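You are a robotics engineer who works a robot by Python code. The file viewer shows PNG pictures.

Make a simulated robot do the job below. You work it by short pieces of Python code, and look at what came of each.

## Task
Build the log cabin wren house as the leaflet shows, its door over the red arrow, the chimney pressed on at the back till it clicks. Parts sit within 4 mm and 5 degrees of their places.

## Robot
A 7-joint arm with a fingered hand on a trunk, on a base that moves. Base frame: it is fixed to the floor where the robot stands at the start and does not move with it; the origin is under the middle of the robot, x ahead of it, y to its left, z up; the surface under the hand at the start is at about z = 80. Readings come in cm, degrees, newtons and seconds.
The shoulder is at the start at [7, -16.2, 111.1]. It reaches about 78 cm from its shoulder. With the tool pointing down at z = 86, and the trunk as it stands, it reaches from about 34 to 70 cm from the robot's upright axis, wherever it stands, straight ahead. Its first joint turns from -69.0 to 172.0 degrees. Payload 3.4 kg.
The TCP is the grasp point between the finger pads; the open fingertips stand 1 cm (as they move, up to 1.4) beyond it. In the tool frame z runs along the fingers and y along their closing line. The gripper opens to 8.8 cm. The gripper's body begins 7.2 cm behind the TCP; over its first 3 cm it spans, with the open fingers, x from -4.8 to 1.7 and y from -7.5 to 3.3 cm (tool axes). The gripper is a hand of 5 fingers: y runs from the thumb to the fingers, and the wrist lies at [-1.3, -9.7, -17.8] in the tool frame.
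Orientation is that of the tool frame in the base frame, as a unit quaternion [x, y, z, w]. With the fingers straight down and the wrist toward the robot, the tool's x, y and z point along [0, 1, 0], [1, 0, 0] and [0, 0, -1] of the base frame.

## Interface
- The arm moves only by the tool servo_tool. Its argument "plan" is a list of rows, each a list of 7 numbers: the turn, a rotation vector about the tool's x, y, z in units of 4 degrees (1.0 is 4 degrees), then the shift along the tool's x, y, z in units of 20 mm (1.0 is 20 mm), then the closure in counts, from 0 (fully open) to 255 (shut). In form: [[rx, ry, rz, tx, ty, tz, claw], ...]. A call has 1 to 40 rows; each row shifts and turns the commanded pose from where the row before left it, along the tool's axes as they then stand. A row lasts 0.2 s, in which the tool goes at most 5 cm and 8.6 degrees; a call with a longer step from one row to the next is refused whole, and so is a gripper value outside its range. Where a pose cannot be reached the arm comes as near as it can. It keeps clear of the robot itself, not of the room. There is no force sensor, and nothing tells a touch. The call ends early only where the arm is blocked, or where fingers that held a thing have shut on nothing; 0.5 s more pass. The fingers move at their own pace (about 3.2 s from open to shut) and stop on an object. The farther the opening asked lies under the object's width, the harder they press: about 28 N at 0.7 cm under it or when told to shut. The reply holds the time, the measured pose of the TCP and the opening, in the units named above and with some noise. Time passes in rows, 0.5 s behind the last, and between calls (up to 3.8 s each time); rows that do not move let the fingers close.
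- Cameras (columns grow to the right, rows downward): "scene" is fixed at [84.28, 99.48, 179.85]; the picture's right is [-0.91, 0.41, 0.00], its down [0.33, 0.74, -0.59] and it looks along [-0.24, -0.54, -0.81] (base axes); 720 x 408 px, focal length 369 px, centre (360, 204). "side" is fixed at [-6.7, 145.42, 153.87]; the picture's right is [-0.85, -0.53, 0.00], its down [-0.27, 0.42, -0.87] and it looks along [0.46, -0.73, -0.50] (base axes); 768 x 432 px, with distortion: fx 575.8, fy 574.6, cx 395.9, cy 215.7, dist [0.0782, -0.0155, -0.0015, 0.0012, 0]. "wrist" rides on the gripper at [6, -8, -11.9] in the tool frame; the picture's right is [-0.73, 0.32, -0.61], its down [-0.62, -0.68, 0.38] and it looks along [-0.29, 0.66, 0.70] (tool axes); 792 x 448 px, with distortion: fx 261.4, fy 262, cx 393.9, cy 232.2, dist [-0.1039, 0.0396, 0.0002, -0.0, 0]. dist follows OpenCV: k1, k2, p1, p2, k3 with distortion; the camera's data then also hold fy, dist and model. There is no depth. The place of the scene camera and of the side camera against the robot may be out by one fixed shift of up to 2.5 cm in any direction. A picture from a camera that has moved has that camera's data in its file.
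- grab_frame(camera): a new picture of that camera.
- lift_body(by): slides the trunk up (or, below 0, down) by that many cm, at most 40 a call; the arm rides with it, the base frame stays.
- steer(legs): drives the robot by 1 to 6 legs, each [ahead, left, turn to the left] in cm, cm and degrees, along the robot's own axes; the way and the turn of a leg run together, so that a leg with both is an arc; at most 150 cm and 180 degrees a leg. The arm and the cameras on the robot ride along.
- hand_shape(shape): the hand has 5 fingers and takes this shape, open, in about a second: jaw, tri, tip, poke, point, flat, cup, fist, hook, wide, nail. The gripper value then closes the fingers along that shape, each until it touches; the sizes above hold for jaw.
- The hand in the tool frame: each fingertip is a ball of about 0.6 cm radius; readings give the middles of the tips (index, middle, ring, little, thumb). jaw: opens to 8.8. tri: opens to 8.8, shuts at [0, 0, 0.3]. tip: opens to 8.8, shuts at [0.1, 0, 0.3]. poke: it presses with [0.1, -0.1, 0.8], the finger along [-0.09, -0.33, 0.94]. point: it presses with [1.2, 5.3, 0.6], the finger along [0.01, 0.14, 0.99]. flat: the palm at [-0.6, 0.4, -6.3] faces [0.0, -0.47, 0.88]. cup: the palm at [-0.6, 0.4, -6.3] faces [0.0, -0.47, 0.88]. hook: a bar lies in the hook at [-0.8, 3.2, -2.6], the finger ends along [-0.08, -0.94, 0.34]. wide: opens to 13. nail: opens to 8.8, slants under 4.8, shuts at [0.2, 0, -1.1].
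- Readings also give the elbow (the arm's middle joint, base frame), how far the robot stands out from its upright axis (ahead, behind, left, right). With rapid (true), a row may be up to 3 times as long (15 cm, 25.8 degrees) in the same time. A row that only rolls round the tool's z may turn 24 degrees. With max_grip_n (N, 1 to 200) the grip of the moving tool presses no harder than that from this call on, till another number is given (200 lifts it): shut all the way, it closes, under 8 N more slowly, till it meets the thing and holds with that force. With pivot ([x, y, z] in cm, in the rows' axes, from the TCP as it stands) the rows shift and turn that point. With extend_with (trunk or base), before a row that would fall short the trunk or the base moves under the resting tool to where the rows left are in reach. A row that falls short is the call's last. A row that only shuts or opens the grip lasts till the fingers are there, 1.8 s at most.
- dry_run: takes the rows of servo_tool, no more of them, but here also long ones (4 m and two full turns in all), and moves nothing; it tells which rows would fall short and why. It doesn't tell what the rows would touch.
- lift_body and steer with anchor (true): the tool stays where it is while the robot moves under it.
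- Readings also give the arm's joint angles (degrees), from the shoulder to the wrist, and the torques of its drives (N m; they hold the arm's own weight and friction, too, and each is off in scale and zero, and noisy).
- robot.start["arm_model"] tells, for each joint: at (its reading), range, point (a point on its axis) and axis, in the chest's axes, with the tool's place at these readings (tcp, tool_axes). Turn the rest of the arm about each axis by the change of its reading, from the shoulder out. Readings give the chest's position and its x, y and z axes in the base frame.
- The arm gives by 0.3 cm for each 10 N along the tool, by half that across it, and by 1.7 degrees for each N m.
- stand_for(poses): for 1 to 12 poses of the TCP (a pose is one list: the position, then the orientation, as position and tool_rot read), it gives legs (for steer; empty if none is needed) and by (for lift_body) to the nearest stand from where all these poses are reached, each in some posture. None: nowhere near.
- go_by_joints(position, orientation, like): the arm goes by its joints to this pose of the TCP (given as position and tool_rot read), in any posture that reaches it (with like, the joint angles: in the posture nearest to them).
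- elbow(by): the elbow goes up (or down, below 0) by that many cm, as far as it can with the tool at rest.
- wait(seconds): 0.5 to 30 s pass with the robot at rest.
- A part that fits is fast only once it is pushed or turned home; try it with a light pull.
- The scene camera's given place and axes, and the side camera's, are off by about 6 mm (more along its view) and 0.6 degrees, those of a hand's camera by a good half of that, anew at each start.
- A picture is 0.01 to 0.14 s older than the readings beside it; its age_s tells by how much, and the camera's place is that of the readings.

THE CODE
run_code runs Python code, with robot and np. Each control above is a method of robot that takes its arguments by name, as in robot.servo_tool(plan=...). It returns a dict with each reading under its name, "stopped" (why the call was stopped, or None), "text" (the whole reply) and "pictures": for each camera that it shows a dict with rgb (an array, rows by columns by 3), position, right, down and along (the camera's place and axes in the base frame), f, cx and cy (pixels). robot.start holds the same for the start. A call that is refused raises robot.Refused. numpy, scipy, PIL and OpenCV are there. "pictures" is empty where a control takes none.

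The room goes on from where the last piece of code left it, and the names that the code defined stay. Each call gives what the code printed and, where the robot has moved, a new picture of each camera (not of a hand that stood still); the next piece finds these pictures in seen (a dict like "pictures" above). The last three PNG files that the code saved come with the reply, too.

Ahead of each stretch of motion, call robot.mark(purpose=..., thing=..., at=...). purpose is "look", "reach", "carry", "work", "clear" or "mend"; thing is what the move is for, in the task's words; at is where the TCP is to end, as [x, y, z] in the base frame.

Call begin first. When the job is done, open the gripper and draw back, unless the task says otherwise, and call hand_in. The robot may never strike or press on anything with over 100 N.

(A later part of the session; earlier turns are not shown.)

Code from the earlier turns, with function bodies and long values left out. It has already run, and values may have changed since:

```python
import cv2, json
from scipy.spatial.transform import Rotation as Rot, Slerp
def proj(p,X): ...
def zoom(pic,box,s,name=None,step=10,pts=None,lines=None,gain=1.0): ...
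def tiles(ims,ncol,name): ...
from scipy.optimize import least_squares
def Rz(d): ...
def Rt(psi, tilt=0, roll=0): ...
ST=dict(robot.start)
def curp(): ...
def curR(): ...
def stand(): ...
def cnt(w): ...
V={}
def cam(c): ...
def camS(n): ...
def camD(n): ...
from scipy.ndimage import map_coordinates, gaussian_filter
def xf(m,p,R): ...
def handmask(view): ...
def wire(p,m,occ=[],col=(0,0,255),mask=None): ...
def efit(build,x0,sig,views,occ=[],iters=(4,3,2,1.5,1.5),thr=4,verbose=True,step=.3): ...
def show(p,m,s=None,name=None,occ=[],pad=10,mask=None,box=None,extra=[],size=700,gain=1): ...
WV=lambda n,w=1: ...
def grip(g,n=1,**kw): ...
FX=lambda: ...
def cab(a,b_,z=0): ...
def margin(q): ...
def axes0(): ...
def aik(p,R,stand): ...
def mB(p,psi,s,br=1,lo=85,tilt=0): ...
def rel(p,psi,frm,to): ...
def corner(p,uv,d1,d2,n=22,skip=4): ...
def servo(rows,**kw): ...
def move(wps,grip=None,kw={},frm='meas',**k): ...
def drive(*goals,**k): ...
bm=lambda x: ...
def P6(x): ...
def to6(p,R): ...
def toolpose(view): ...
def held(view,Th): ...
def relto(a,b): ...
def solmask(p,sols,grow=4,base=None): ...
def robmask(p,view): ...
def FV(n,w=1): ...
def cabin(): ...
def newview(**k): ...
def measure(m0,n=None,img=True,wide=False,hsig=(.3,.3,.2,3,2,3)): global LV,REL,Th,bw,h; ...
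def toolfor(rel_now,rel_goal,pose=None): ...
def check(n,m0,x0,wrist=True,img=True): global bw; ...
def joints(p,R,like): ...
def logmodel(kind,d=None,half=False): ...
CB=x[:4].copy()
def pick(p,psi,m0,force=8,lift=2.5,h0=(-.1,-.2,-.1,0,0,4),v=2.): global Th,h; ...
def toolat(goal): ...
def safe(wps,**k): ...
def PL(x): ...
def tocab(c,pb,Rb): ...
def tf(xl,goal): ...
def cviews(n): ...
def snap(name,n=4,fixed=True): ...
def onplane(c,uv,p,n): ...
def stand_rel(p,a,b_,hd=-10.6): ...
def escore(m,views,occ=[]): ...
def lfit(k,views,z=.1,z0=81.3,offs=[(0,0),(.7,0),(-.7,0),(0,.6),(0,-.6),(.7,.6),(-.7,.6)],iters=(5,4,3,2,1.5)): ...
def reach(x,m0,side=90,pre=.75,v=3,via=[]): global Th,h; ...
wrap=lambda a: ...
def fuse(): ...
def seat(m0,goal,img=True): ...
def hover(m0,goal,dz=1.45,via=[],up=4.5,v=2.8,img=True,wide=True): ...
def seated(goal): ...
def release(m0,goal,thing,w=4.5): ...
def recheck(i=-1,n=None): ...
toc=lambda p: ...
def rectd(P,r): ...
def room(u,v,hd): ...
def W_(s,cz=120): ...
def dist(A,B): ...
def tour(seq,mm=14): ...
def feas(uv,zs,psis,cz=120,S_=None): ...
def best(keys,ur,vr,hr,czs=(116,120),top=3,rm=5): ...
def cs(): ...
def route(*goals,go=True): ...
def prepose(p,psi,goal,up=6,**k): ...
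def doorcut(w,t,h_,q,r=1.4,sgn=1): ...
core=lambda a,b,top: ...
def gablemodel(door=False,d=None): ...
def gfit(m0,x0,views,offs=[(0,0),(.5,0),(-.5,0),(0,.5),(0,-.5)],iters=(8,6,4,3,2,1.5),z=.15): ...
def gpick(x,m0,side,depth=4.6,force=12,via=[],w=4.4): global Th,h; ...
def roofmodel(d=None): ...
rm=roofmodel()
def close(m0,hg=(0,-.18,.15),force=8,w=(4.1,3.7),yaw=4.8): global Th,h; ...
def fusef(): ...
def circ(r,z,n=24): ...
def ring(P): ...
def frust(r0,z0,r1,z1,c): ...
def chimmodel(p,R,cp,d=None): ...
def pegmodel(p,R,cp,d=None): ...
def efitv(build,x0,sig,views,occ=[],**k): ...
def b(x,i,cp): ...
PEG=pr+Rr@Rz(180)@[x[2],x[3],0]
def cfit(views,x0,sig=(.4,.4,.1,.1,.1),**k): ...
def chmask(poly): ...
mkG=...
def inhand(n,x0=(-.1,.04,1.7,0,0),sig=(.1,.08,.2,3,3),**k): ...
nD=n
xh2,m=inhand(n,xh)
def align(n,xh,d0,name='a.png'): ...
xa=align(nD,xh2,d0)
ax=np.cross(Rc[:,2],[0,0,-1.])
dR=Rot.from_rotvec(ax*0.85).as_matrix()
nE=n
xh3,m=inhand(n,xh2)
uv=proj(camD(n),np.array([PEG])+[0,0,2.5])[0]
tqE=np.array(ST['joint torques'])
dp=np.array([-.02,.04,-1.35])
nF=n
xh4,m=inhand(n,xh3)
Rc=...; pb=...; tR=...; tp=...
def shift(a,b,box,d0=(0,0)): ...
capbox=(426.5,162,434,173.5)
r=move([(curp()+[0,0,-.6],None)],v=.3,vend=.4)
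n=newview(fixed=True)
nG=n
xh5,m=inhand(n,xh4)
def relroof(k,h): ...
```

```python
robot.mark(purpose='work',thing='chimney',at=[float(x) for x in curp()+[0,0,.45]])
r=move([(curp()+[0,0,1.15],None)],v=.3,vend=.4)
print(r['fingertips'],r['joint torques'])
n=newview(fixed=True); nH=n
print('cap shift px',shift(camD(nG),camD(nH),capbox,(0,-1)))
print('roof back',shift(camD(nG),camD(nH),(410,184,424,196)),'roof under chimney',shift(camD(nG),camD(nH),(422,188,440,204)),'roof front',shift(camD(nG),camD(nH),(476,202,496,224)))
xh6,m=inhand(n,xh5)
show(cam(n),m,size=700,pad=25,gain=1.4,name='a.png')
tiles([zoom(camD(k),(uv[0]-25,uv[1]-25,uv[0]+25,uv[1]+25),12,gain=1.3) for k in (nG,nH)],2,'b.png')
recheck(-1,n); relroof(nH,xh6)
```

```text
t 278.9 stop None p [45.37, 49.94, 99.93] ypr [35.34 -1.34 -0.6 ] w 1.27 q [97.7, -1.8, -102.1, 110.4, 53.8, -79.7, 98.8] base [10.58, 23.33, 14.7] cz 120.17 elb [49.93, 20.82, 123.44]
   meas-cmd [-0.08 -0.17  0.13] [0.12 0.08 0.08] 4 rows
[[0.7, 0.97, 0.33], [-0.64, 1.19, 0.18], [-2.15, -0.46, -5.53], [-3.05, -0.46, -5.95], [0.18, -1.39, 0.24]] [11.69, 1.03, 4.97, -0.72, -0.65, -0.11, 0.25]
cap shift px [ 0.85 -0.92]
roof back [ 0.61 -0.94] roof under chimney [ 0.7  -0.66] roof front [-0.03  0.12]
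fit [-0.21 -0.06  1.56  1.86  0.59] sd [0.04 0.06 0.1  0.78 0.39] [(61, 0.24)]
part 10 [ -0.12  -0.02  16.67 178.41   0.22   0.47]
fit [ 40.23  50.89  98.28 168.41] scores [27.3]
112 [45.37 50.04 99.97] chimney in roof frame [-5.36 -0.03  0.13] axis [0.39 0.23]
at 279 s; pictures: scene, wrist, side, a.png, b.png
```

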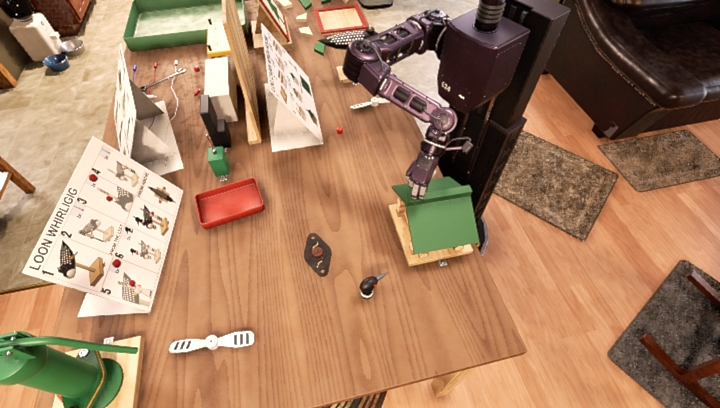

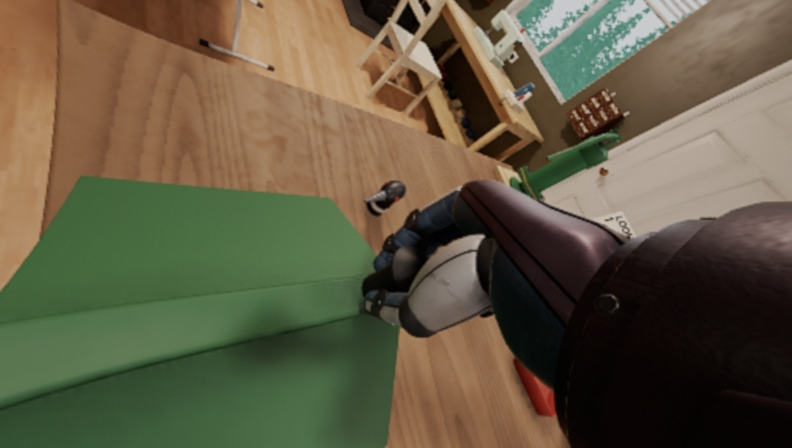

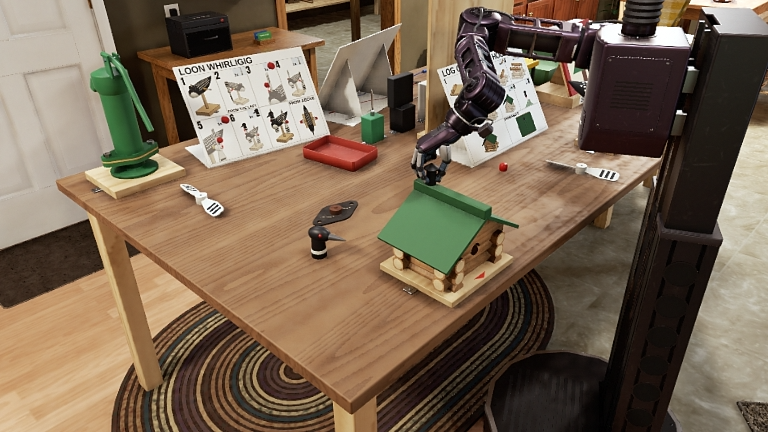

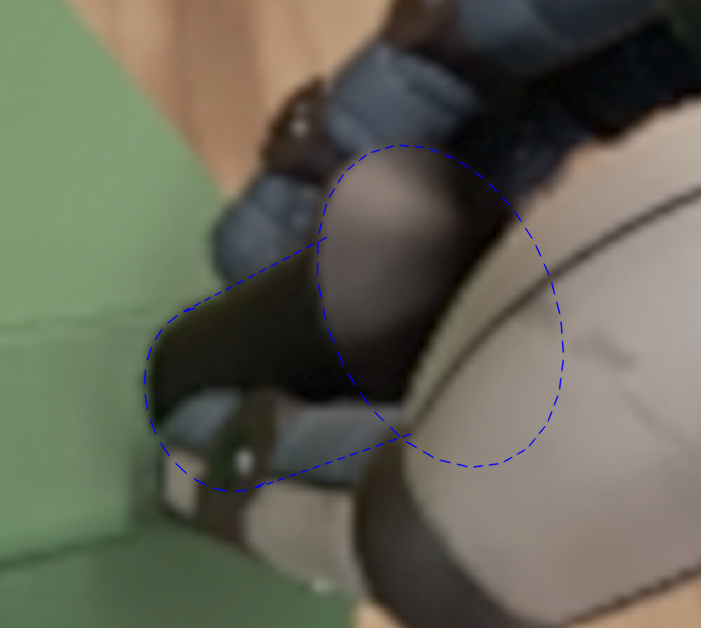

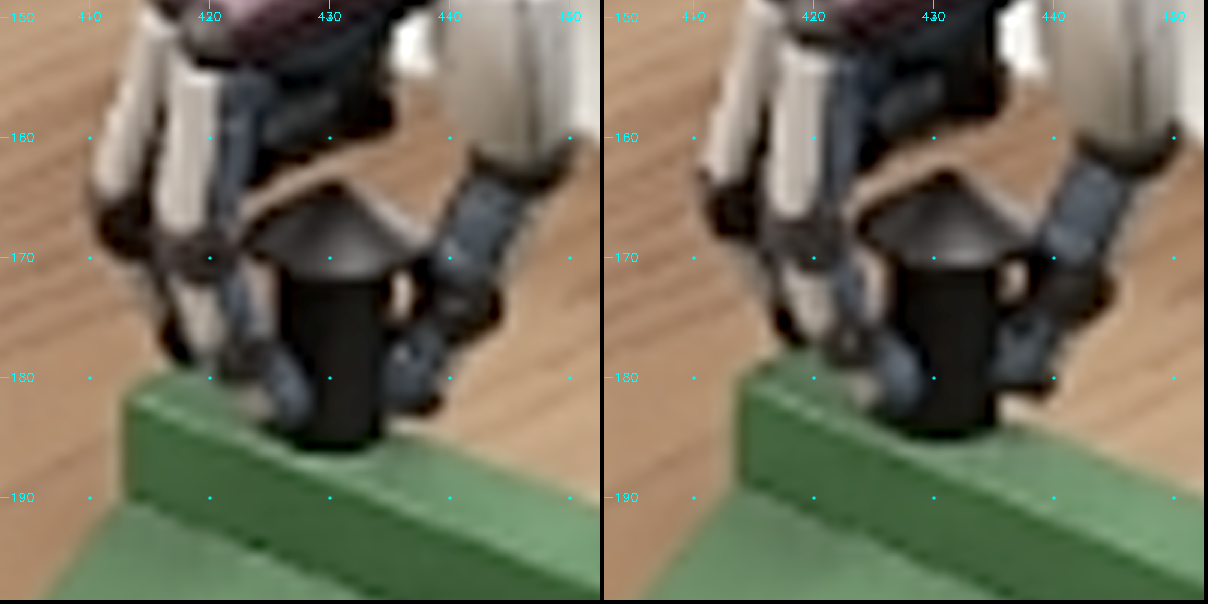

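```python
robot.mark(purpose='work',thing='chimney',at=[float(x) for x in curp()+[.06,.1,.3]])
r=move([(curp()+[.06,.1,.3],None)],v=.2,vend=.3)
print(r['fingertips'],r['joint torques'])
n=newview(fixed=True); nI=n
print('cap shift px',shift(camD(nG),camD(nI),capbox,(0,-2)))
print('roof back',shift(camD(nG),camD(nI),(410,184,424,196),(0,-1)),'roof under chimney',shift(camD(nG),camD(nI),(422,188,440,204),(0,-1)),'roof front',shift(camD(nG),camD(nI),(476,202,496,224)))
xh7,m=inhand(n,xh6)
show(cam(n),m,size=700,pad=25,gain=1.4,name='a.png')
tiles([zoom(camD(k),(uv[0]-25,uv[1]-25,uv[0]+25,uv[1]+25),12,gain=1.3) for k in (nG,nI)],2,'b.png')
recheck(-1,n); relroof(nI,xh7)
```

```text
t 279.5 stop None p [45.34, 50.06, 100.02] ypr [35.34 -1.6  -0.59] w 1.26 q [97.8, -1.8, -101.9, 110.2, 54.1, -79.7, 98.6] base [10.58, 23.33, 14.7] cz 120.19 elb [49.84, 21.2, 123.68]
   meas-cmd [-0.17 -0.15 -0.08] [ 0.28 -0.13  0.08] 2 rows
[[0.7, 0.97, 0.33], [-0.68, 1.11, 0.15], [-2.15, -0.46, -5.53], [-3.05, -0.46, -5.95], [0.18, -1.39, 0.24]] [12.29, 1.06, 5.28, -0.54, -0.69, -0.06, 0.19]
cap shift px [ 0.35 -1.62]
roof back [ 0.4 -1.7] roof under chimney [ 0.4  -1.23] roof front [-0.65  0.02]
fit [-0.22 -0.07  1.56  1.89 -0.09] sd [0.04 0.06 0.1  0.76 0.38] [(61, 0.22)]
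part 10 [ -0.09   0.07  16.78 178.28   0.92   1.14]
fit [ 40.9   50.81  97.99 168.6 ] scores [21.7]
113 [ 45.54  50.04 100.05] chimney in roof frame [-4.86  0.03  0.51] axis [-0.   0.8]
at 280 s; pictures: scene, wrist, side, a.png, b.png
```

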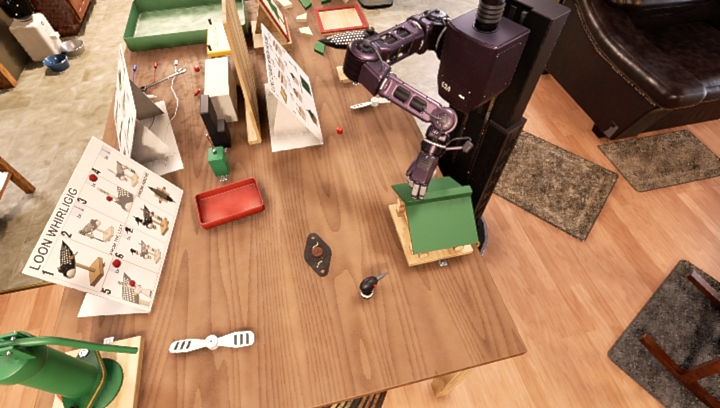

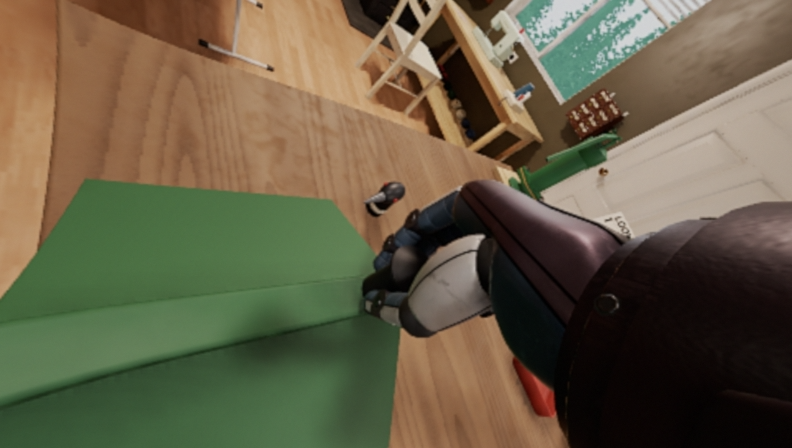

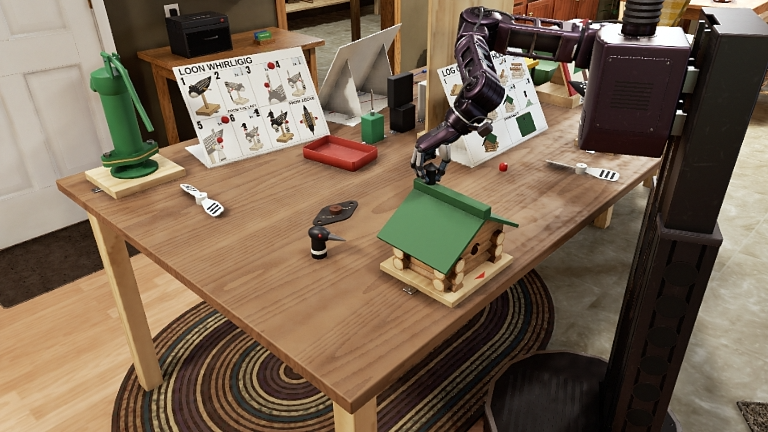

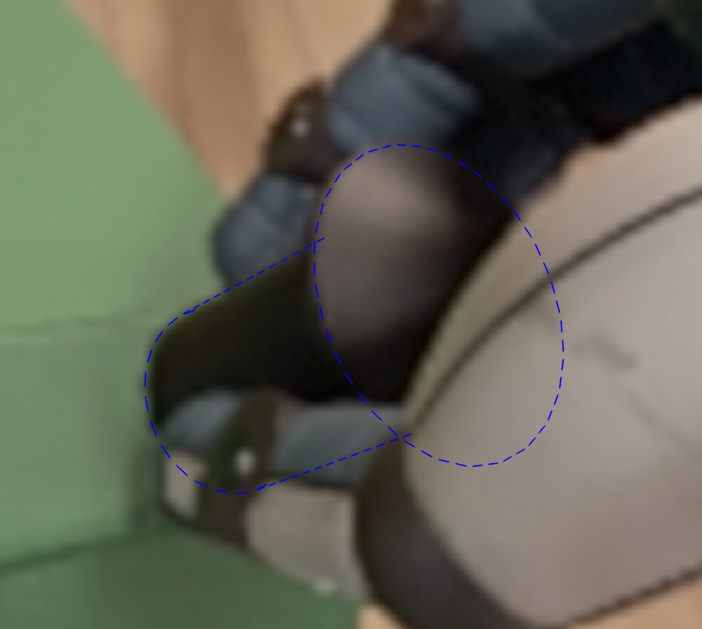

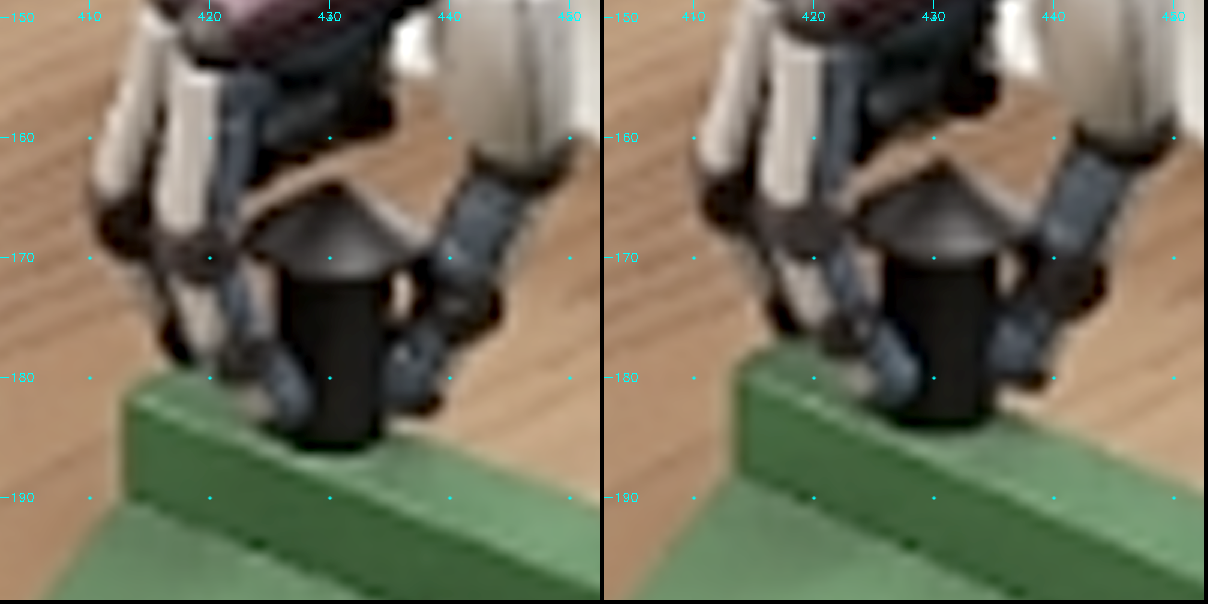

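```python
robot.mark(purpose='work',thing='chimney',at=[float(x) for x in curp()+[.02,.02,-.45]])
r=move([(curp()+[.02,.02,-.75],None)],v=.25,vend=.3)
print(r['fingertips'],r['joint torques'])
n=newview(fixed=True); nJ=n
print('cap shift px',shift(camD(nG),camD(n),capbox,(0,0)))
print('roof back',shift(camD(nG),camD(n),(410,184,424,196)),'roof under chimney',shift(camD(nG),camD(n),(422,188,440,204)),'roof front',shift(camD(nG),camD(n),(476,202,496,224)))
recheck(-1,n)
```

```text
t 280.5 stop None p [45.57, 50.17, 99.69] ypr [35.24 -1.6  -0.59] w 1.31 q [97.3, -2.0, -102.3, 109.8, 53.4, -79.5, 98.7] base [10.59, 23.33, 14.7] cz 120.2 elb [49.91, 21.43, 123.6]
   meas-cmd [ 0.04 -0.06  0.34] [ 0.28 -0.13 -0.02] 4 rows
[[0.8, 0.87, 0.22], [-0.92, 1.17, 0.19], [-2.15, -0.46, -5.53], [-3.05, -0.46, -5.95], [0.11, -1.37, 0.25]] [9.65, -0.25, 3.64, -0.49, -0.26, 0.21, 0.14]
cap shift px [-0.25 -0.32]
roof back [-0.16 -0.18] roof under chimney [ 0.04 -0.02] roof front [-0.75 -0.26]
part 10 [  0.01   0.09  16.61 178.64   0.    -0.43]
at 281 s; pictures: scene, wrist, side
```

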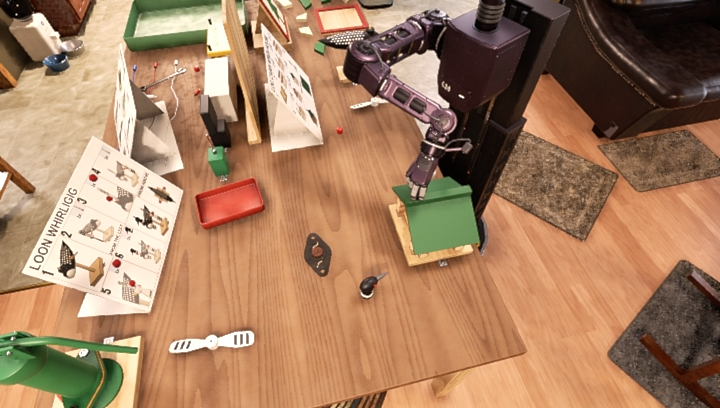

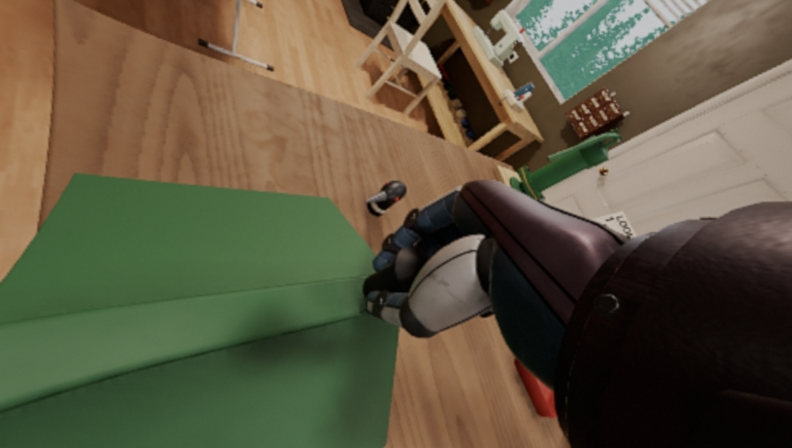

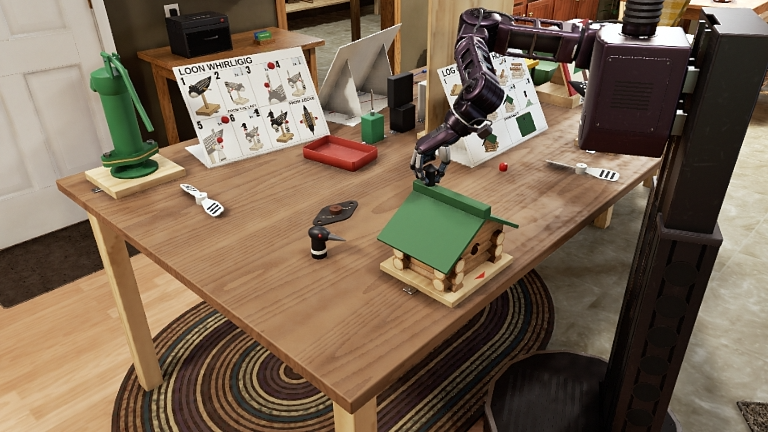

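```python
r=servo([[0,0,-.15,0,0,0,255.],[0,0,-.15,0,0,0,255.]])
n=newview(fixed=True); recheck(-1,n)
robot.mark(purpose='clear',thing='chimney',at=[float(x) for x in curp()+[0,0,10]])
r=grip(cnt(5.5))
n=newview(fixed=True); nK=n; recheck(-1,n)
print('cap shift px',shift(camD(nG),camD(n),capbox,(0,0)))
tiles([zoom(camD(k),(uv[0]-25,uv[1]-25,uv[0]+25,uv[1]+25),12,gain=1.3) for k in (nG,nK)],2,'b.png')
zoom(cam(n),(320,200,480,370),5,'a.png',gain=1.5);
```

```text
t 281.1 stop None p [45.55, 50.18, 99.67] ypr [36.01 -1.54 -0.5 ] w 1.32 q [97.2, -1.7, -102.3, 110.0, 53.1, -78.8, 98.0] base [10.59, 23.33, 14.7] cz 120.2 elb [50.06, 21.0, 123.51]
   meas-cmd [ 0.02 -0.05  0.32] [ 0.35 -0.02 -0.45] 2 rows
part 10 [  0.01   0.09  16.6  178.65   0.    -0.45]
t 282.8 stop None p [45.4, 50.17, 99.51] ypr [36.26 -1.44 -0.56] w 5.53 q [97.1, -1.8, -102.5, 109.9, 53.0, -78.7, 97.9] base [10.58, 23.33, 14.7] cz 120.19 elb [49.98, 21.11, 123.29]
[[0.67, 3.31, 0.3], [-0.83, 3.48, 0.31], [-2.12, -0.54, -4.65], [-3.04, -0.65, -5.3], [0.02, -3.54, 0.31]]
part 10 [  0.     0.02  16.57 179.24   0.01  -0.04]
cap shift px [0.1  0.01]
at 283 s; pictures: scene, wrist, side, b.png, a.png
```

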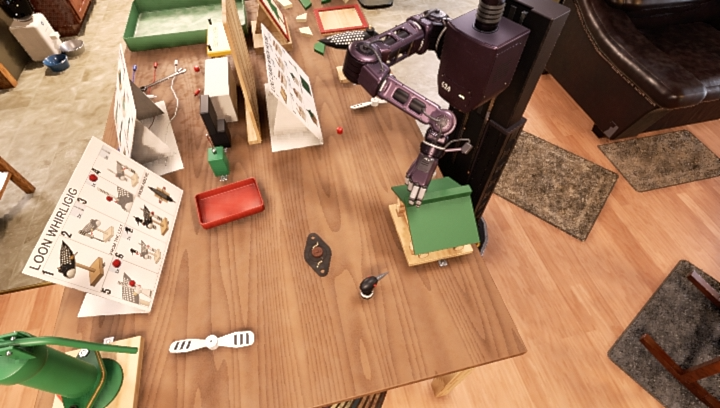

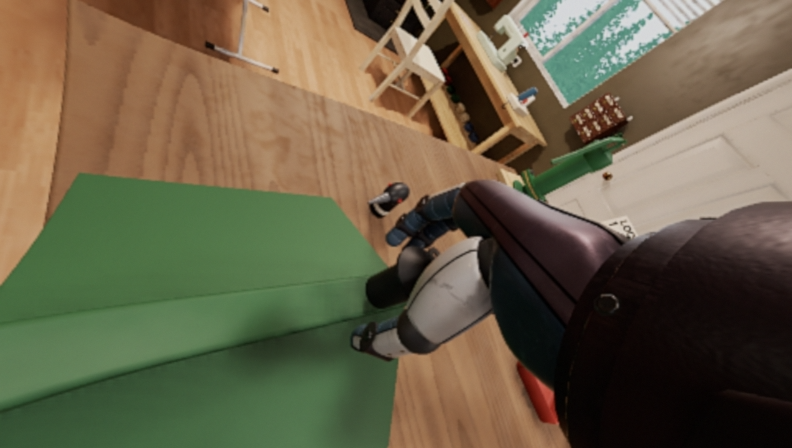

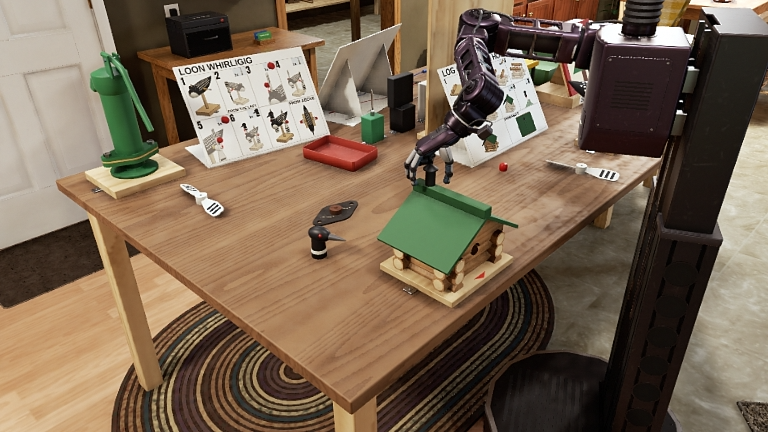

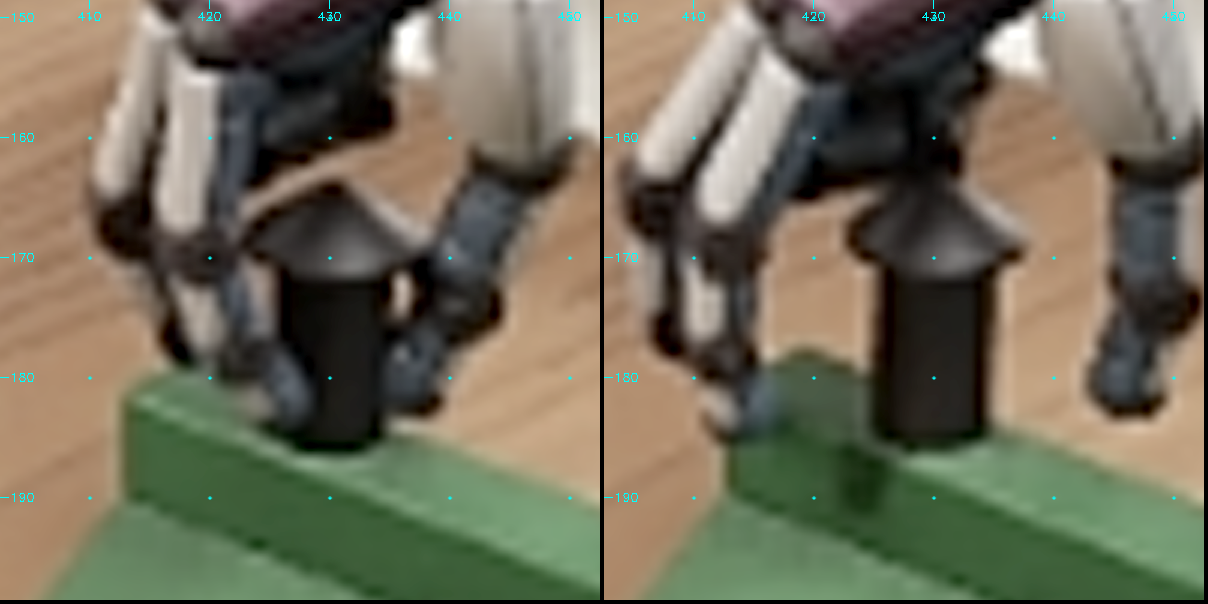

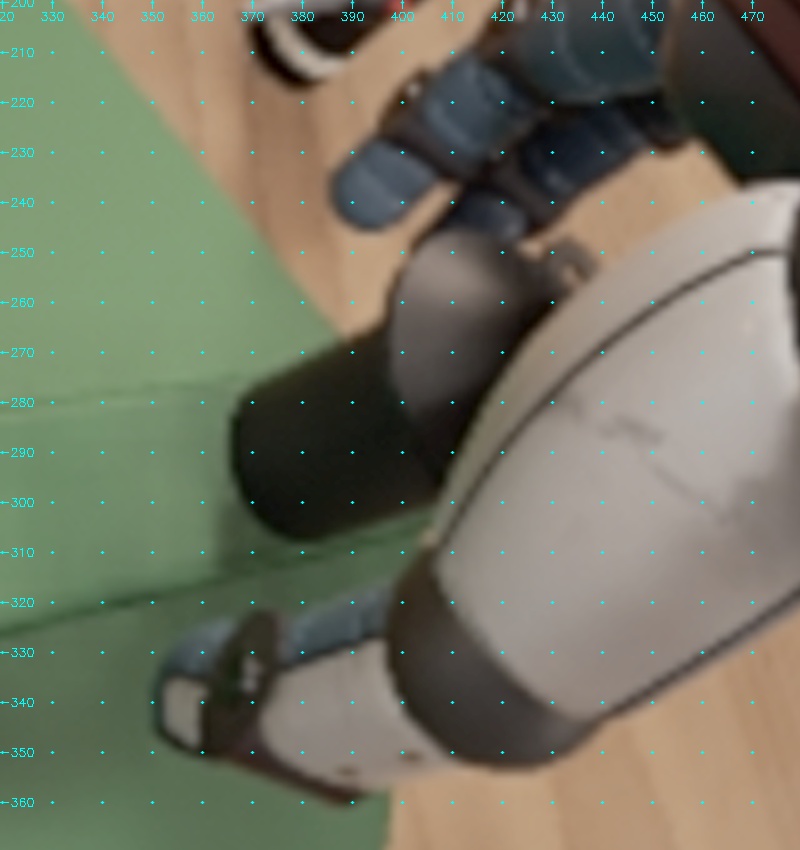

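```python
p=curp(); end=np.array([50.,35.,109.])
print(mB(end,60,stand()),mB(p+[0,0,8],38,stand()))
robot.mark(purpose='clear',thing='log cabin wren house',at=[float(x) for x in end])
r=safe([(p+[0,0,8.5],Rt(38),0),(end,Rt(60),0)],v=2.5,vend=.5,blend=3)
n=newview(fixed=True); nL=n
for i in range(11):
    try: recheck(i,n)
    except Exception as e: print(i,'n/a',e)
zoom(camD(n),(365,150,535,320),5.5,'a.png',step=0,gain=1.2)
zoom(camS(n),(375,165,495,280),7,'b.png',step=0,gain=1.2)
zoom(camD(n),(420,35,560,175),6.5,'c.png',step=0);
```

```text
16.375779138705113 19.512401117132224
t 286.2 stop None p [50.17, 35.08, 108.92] ypr [60.2  -0.08  0.14] w 8.32 q [115.6, 36.2, -104.5, 127.4, 77.3, -53.1, 54.2] base [10.58, 23.33, 14.7] cz 120.33 elb [48.96, 0.3, 130.83]
   meas-cmd [-0.   -0.03  0.01] [0.39 0.12 0.01] 13 rows
part 0 [ 5.16  0.12  1.66 88.52  0.1   0.64]
part 1 [-5.6   0.03  1.52 89.58  0.58 -0.32]
part 2 [  -0.13    7.05    2.98 -180.06    1.01   -0.56]
part 3 [   0.12   -6.94    3.1  -178.95   -0.1     0.62]
part 4 [ 5.31  0.06  4.61 89.43  0.07 -0.23]
part 5 [ -5.56  -0.04   4.57 -89.21   0.26   1.12]
part 6 [-0.07  7.19  6.11  0.67 -0.12 -0.55]
part 7 [-0.16 -6.92  6.1  -0.15  0.25 -0.29]
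part 8 [-5.6   0.06  6.04 90.07 -0.06 -0.78]
part 9 [ 5.4   0.08  5.99 90.03  0.   -0.04]
part 10 [  0.     0.    16.55 179.36   0.1    0.02]
at 286 s; pictures: scene, wrist, side, a.png, b.png, c.png
```

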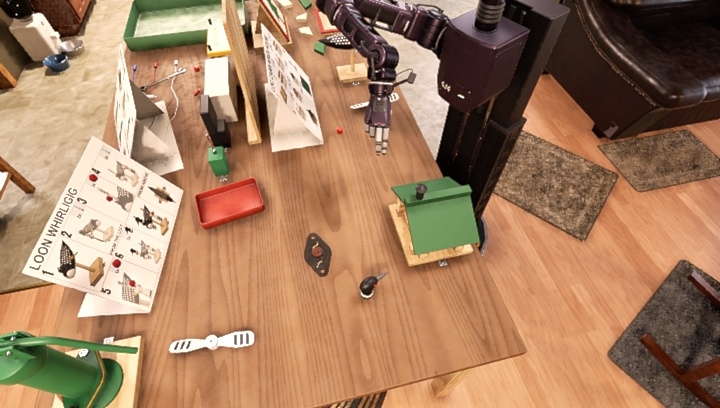

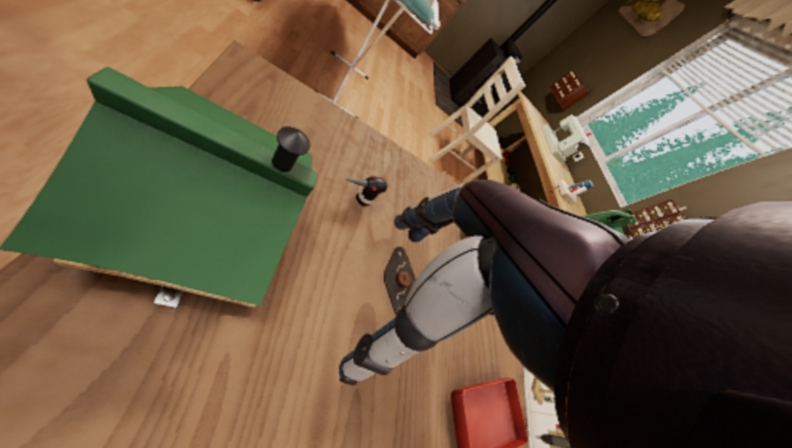

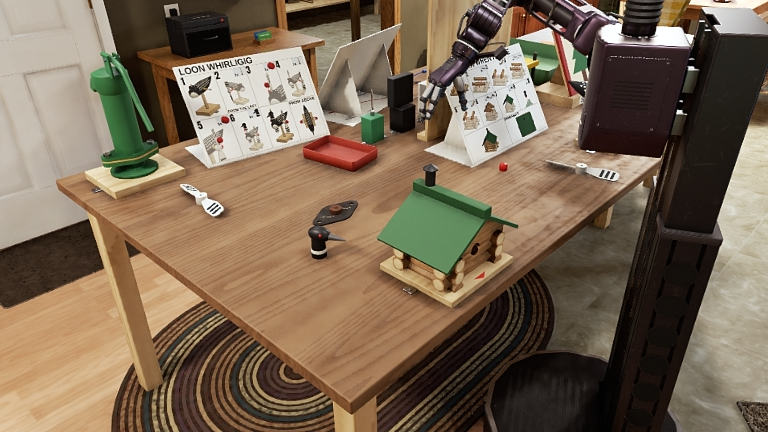

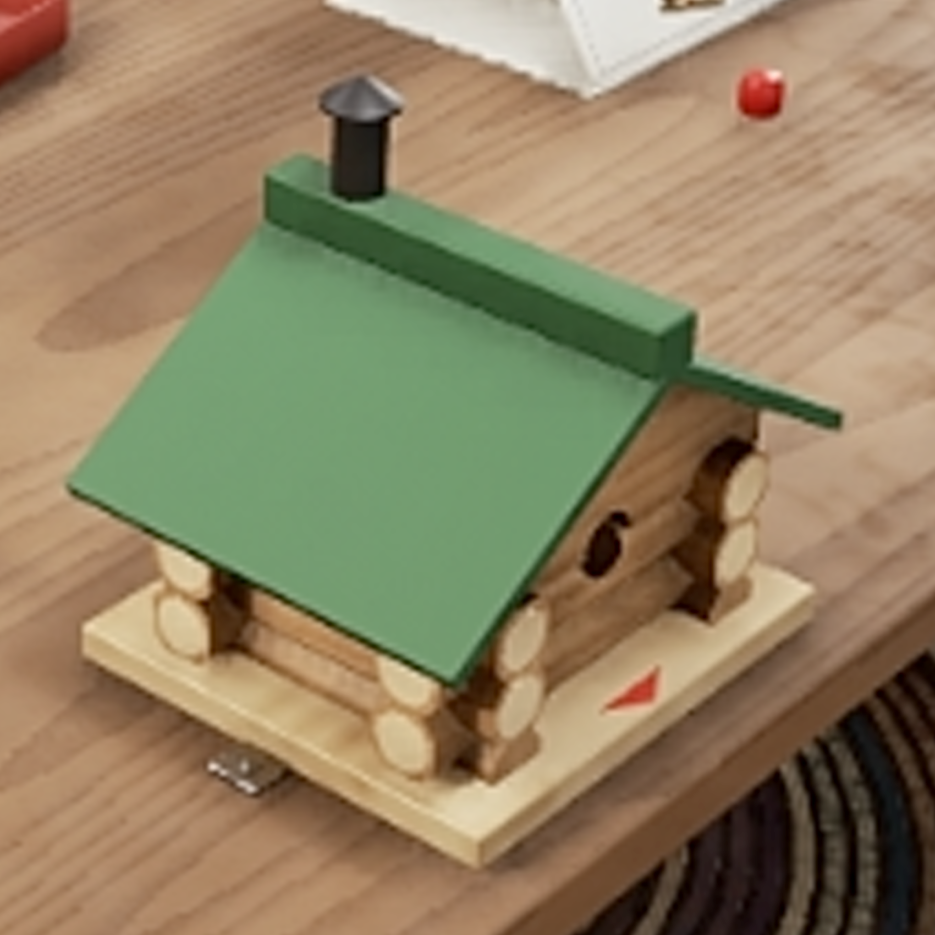

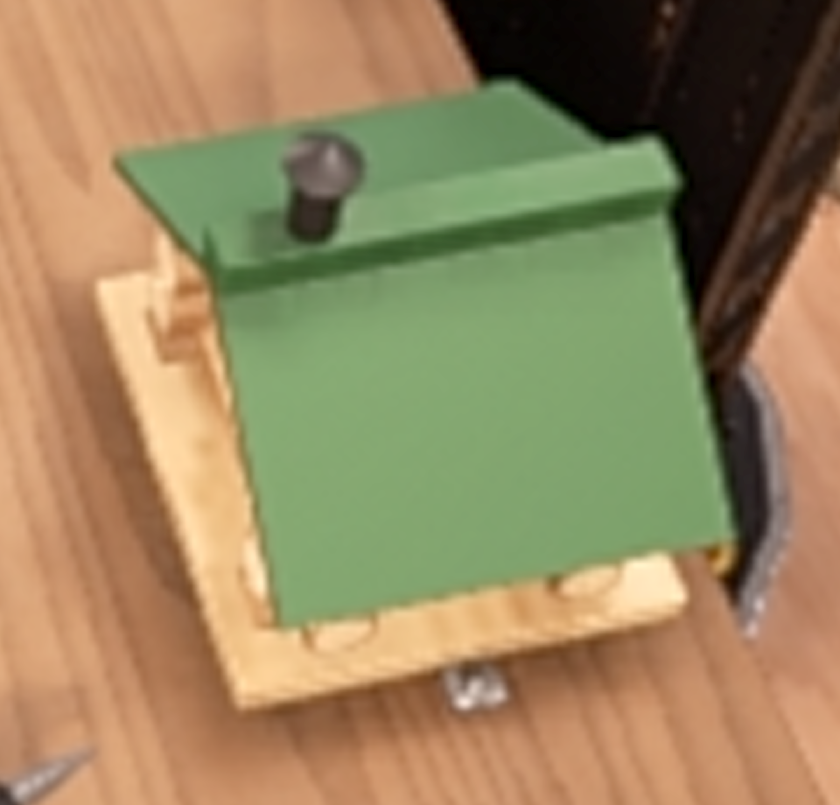

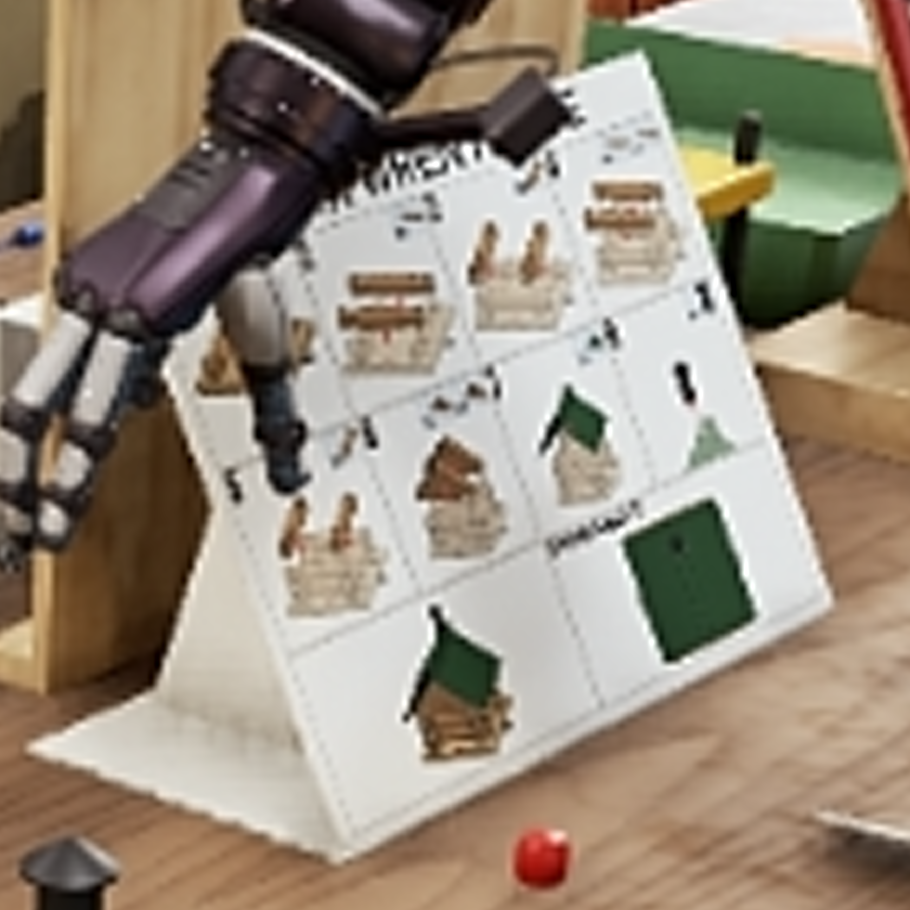

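```python
xf_=cfit(FV(nL),np.r_[cab(5.5,0,16.55),0,0],sig=(.3,.3,.3,3,3),iters=(2,1.5,1.2,1.2)); print('chimney, cabin frame',toc(xf_[:3]),'lean',xf_[3:])
xr=gfit(rm,[40.2,51.0,98.1,168.7],[WV(nL)],offs=[(0,0)])
xw=cfit([WV(nL)],np.r_[xr[:3]+Rz(xr[3])@[-5.5,0,0],0,0],sig=(.05,.05,.4,2,2)); print('chimney in roof frame',Rz(xr[3]).T@(xw[:3]-xr[:3]),xw[3:])
s0=robot.start['pictures']
tiles([s0['scene']['rgb'],V[nL]['S']['rgb'],s0['side']['rgb'],V[nL]['D']['rgb']],2,'a.png')
zoom(cam(nL),(250,110,330,200),9,'b.png',step=0,gain=1.4);
```

```text
fit [45.5  49.42 98.15  0.06 -1.3 ] sd [0.07 0.09 0.07 1.69 1.46] [(133, 0.21), (163, 0.21)]
chimney, cabin frame [ 5.49 -0.03 16.77] lean [ 0.06 -1.3 ]
fit [ 40.22  50.86  98.06 168.77] scores [33.7]
fit [45.53 49.82 98.24 -0.4  -0.24] sd [0.02 0.05 0.06 0.67 0.54] [(141, 0.25)]
chimney in roof frame [-5.42 -0.01  0.18] [-0.4  -0.24]
at 286 s; pictures: a.png, b.png
```

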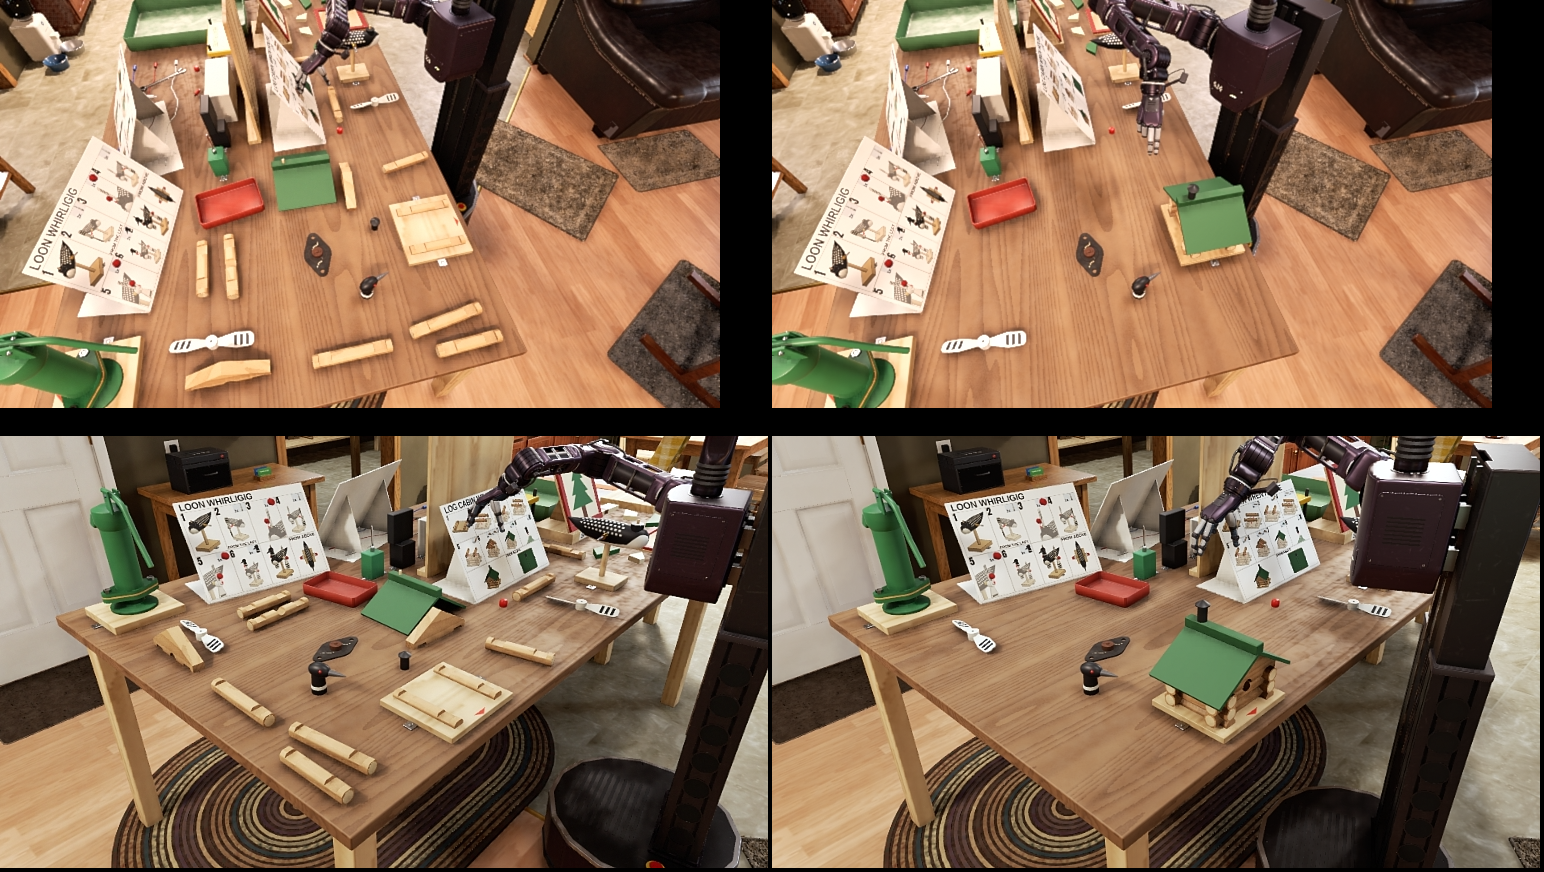

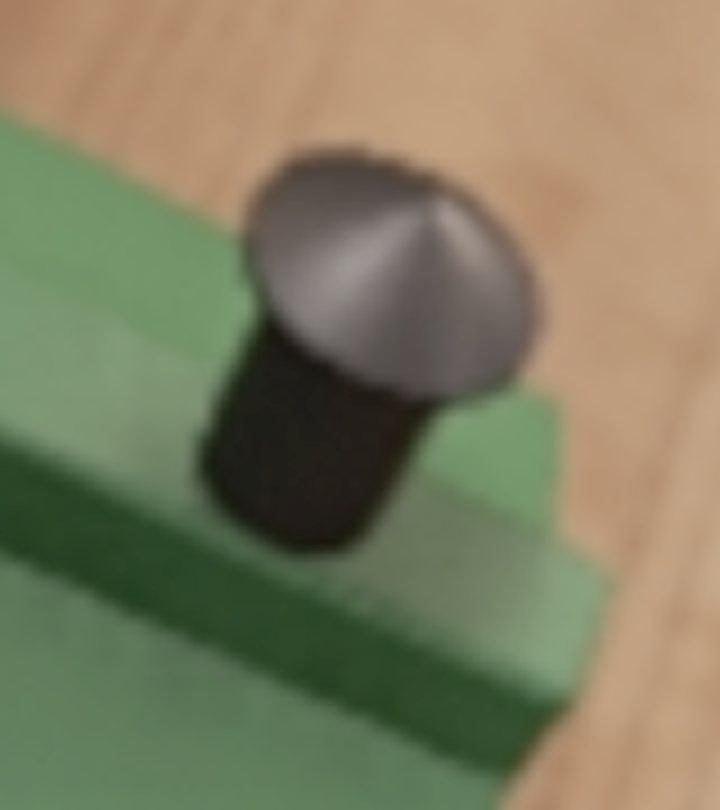

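```python
def roof6(k,mask):
    x=gfit(rm,[40.2,50.9,98.1,168.7],[(cam(k),mask,1)],offs=[(0,0)])
    RR=lambda x:Rz(x[3])@Rot.from_rotvec(np.radians([x[4],x[5],0])).as_matrix()
    x=efit(lambda x:xf(rm,x[:3],RR(x)),np.r_[x,0,0],[.3,.3,.3,1,.5,.5],[(cam(k),mask,1)],iters=(2,1.5,1.2))
    return x[:3],RR(x)
def hm(k,c=(385,285),rad=36):
    m=handmask(k).copy(); cv2.circle(m,c,rad,1,-1); return m
PD,RD_=roof6(nD,hm(nD)); PK,RK=roof6(nK,hm(nK)); PL,RL=roof6(nL,hm(nL,(290,148),26))
# the peg's foot in the roof frame, seen from the same side as view K
tp,tR=toolpose(nD); oc=chimmodel(tp+tR@xh2[:3],tR@Rot.from_rotvec(np.radians([xh2[3],xh2[4],0])).as_matrix()@np.diag([1.,-1,-1]),cam(nD)['position'])[1]
xp=efitv(lambda x,i,cp:pegmodel(PD+RD_@[x[0],x[1],0],RD_,cp,dict(r=x[2],h=1.37)),[-5.5,0,.38],[.3,.3,.05],[(cam(nD),mkG,1)],occ=oc,iters=(2,1.5,1.2),step=.05)
mkK=chmask([(404,305),(408,290),(415,275),(428,257),(450,240),(500,230),(500,350),(400,350)])
cD_,cS_=camD(nL),camS(nL); PF=cab(0,0,16.55); RF=Rz(179.36+CB[3])
def bb(x,i,cp):
    P,R=[(PK,RK),(PL,RL),(PF,RF),(PF,RF)][i]
    return chimmodel(P+R@x[:3],R@Rot.from_rotvec(np.radians([x[3],x[4],0])).as_matrix(),cp,dict(r=x[5],h=x[6],R=x[7],H=x[8]))
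vs=[(cam(nK),mkK,1),WV(nL)]
x0=[xp[0],xp[1],.1,0,0,1.05,3.8,1.6,4.9]; sg=[.04,.04,.3,1,1,.1,.3,.1,.3]
xz=efitv(bb,x0,sg,vs,iters=(2.5,2,1.5,1.2,1.2))
xz2=efitv(bb,x0,sg,vs+FV(nL),iters=(2.5,2,1.5,1.2,1.2))
tiles([show(v[0],bb(xz,i,v[0]['position']),size=600,pad=10,gain=1.5,extra=wire(v[0],xf(rm,*[(PK,RK),(PL,RL),(PF,RF)][i]),[])) for i,v in enumerate(vs+[(camS(nL),)])][:2]+[show(cD_,bb(xz,3,cD_['position']),size=600,pad=10,gain=1.3,extra=wire(cD_,xf(rm,PF,RF),[]))],3,'a.png')
print('same model on the table at the start (table z 79.9):')
xt=cfit([(cam('S'),None,1),(cam('D'),None,1)],[55.5,43.2,80.0,0,0],sig=(.3,.3,.3,.5,.5),iters=(2.5,2,1.5,1.2,1.2))
```

```text
fit [ 40.21  50.95  98.25 168.84] scores [30.2]
fit [ 40.2   50.94  98.23 168.84  -0.15   0.12] sd [0.02 0.01 0.02 0.07 0.07 0.16] [(177, 0.28)]
fit [ 40.3   50.88  98.06 168.96] scores [29.3]
fit [ 40.27  50.87  98.04 168.91  -0.14   0.15] sd [0.03 0.01 0.02 0.08 0.07 0.16] [(151, 0.27)]
fit [ 40.22  50.86  98.05 168.75] scores [35.3]
fit [ 40.23  50.87  98.05 168.87   0.14  -0.09] sd [0.02 0.02 0.02 0.13 0.09 0.18] [(252, 0.28)]
fit [-5.55 -0.04  0.41] sd [0.06 0.03 0.03] [(41, 0.07)]
fit [-5.44 -0.    0.17  0.15  1.02  1.06  3.74  1.59  4.9 ] sd [0.02 0.01 0.04 0.35 0.45 0.01 0.04 0.01 0.3 ] [(88, 0.23), (140, 0.29)]
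fit [-5.45 -0.    0.17  0.13  1.07  1.07  3.74  1.59  4.88] sd [0.02 0.01 0.03 0.34 0.44 0.01 0.04 0.01 0.17] [(88, 0.23), (140, 0.29), (132, 0.27), (163, 0.31)]
same model on the table at the start (table z 79.9):
fit [55.43 43.25 79.92 -0.03 -0.03] sd [0.06 0.1  0.09 0.49 0.48] [(134, 0.22), (155, 0.19)]
at 286 s; pictures: a.png
```

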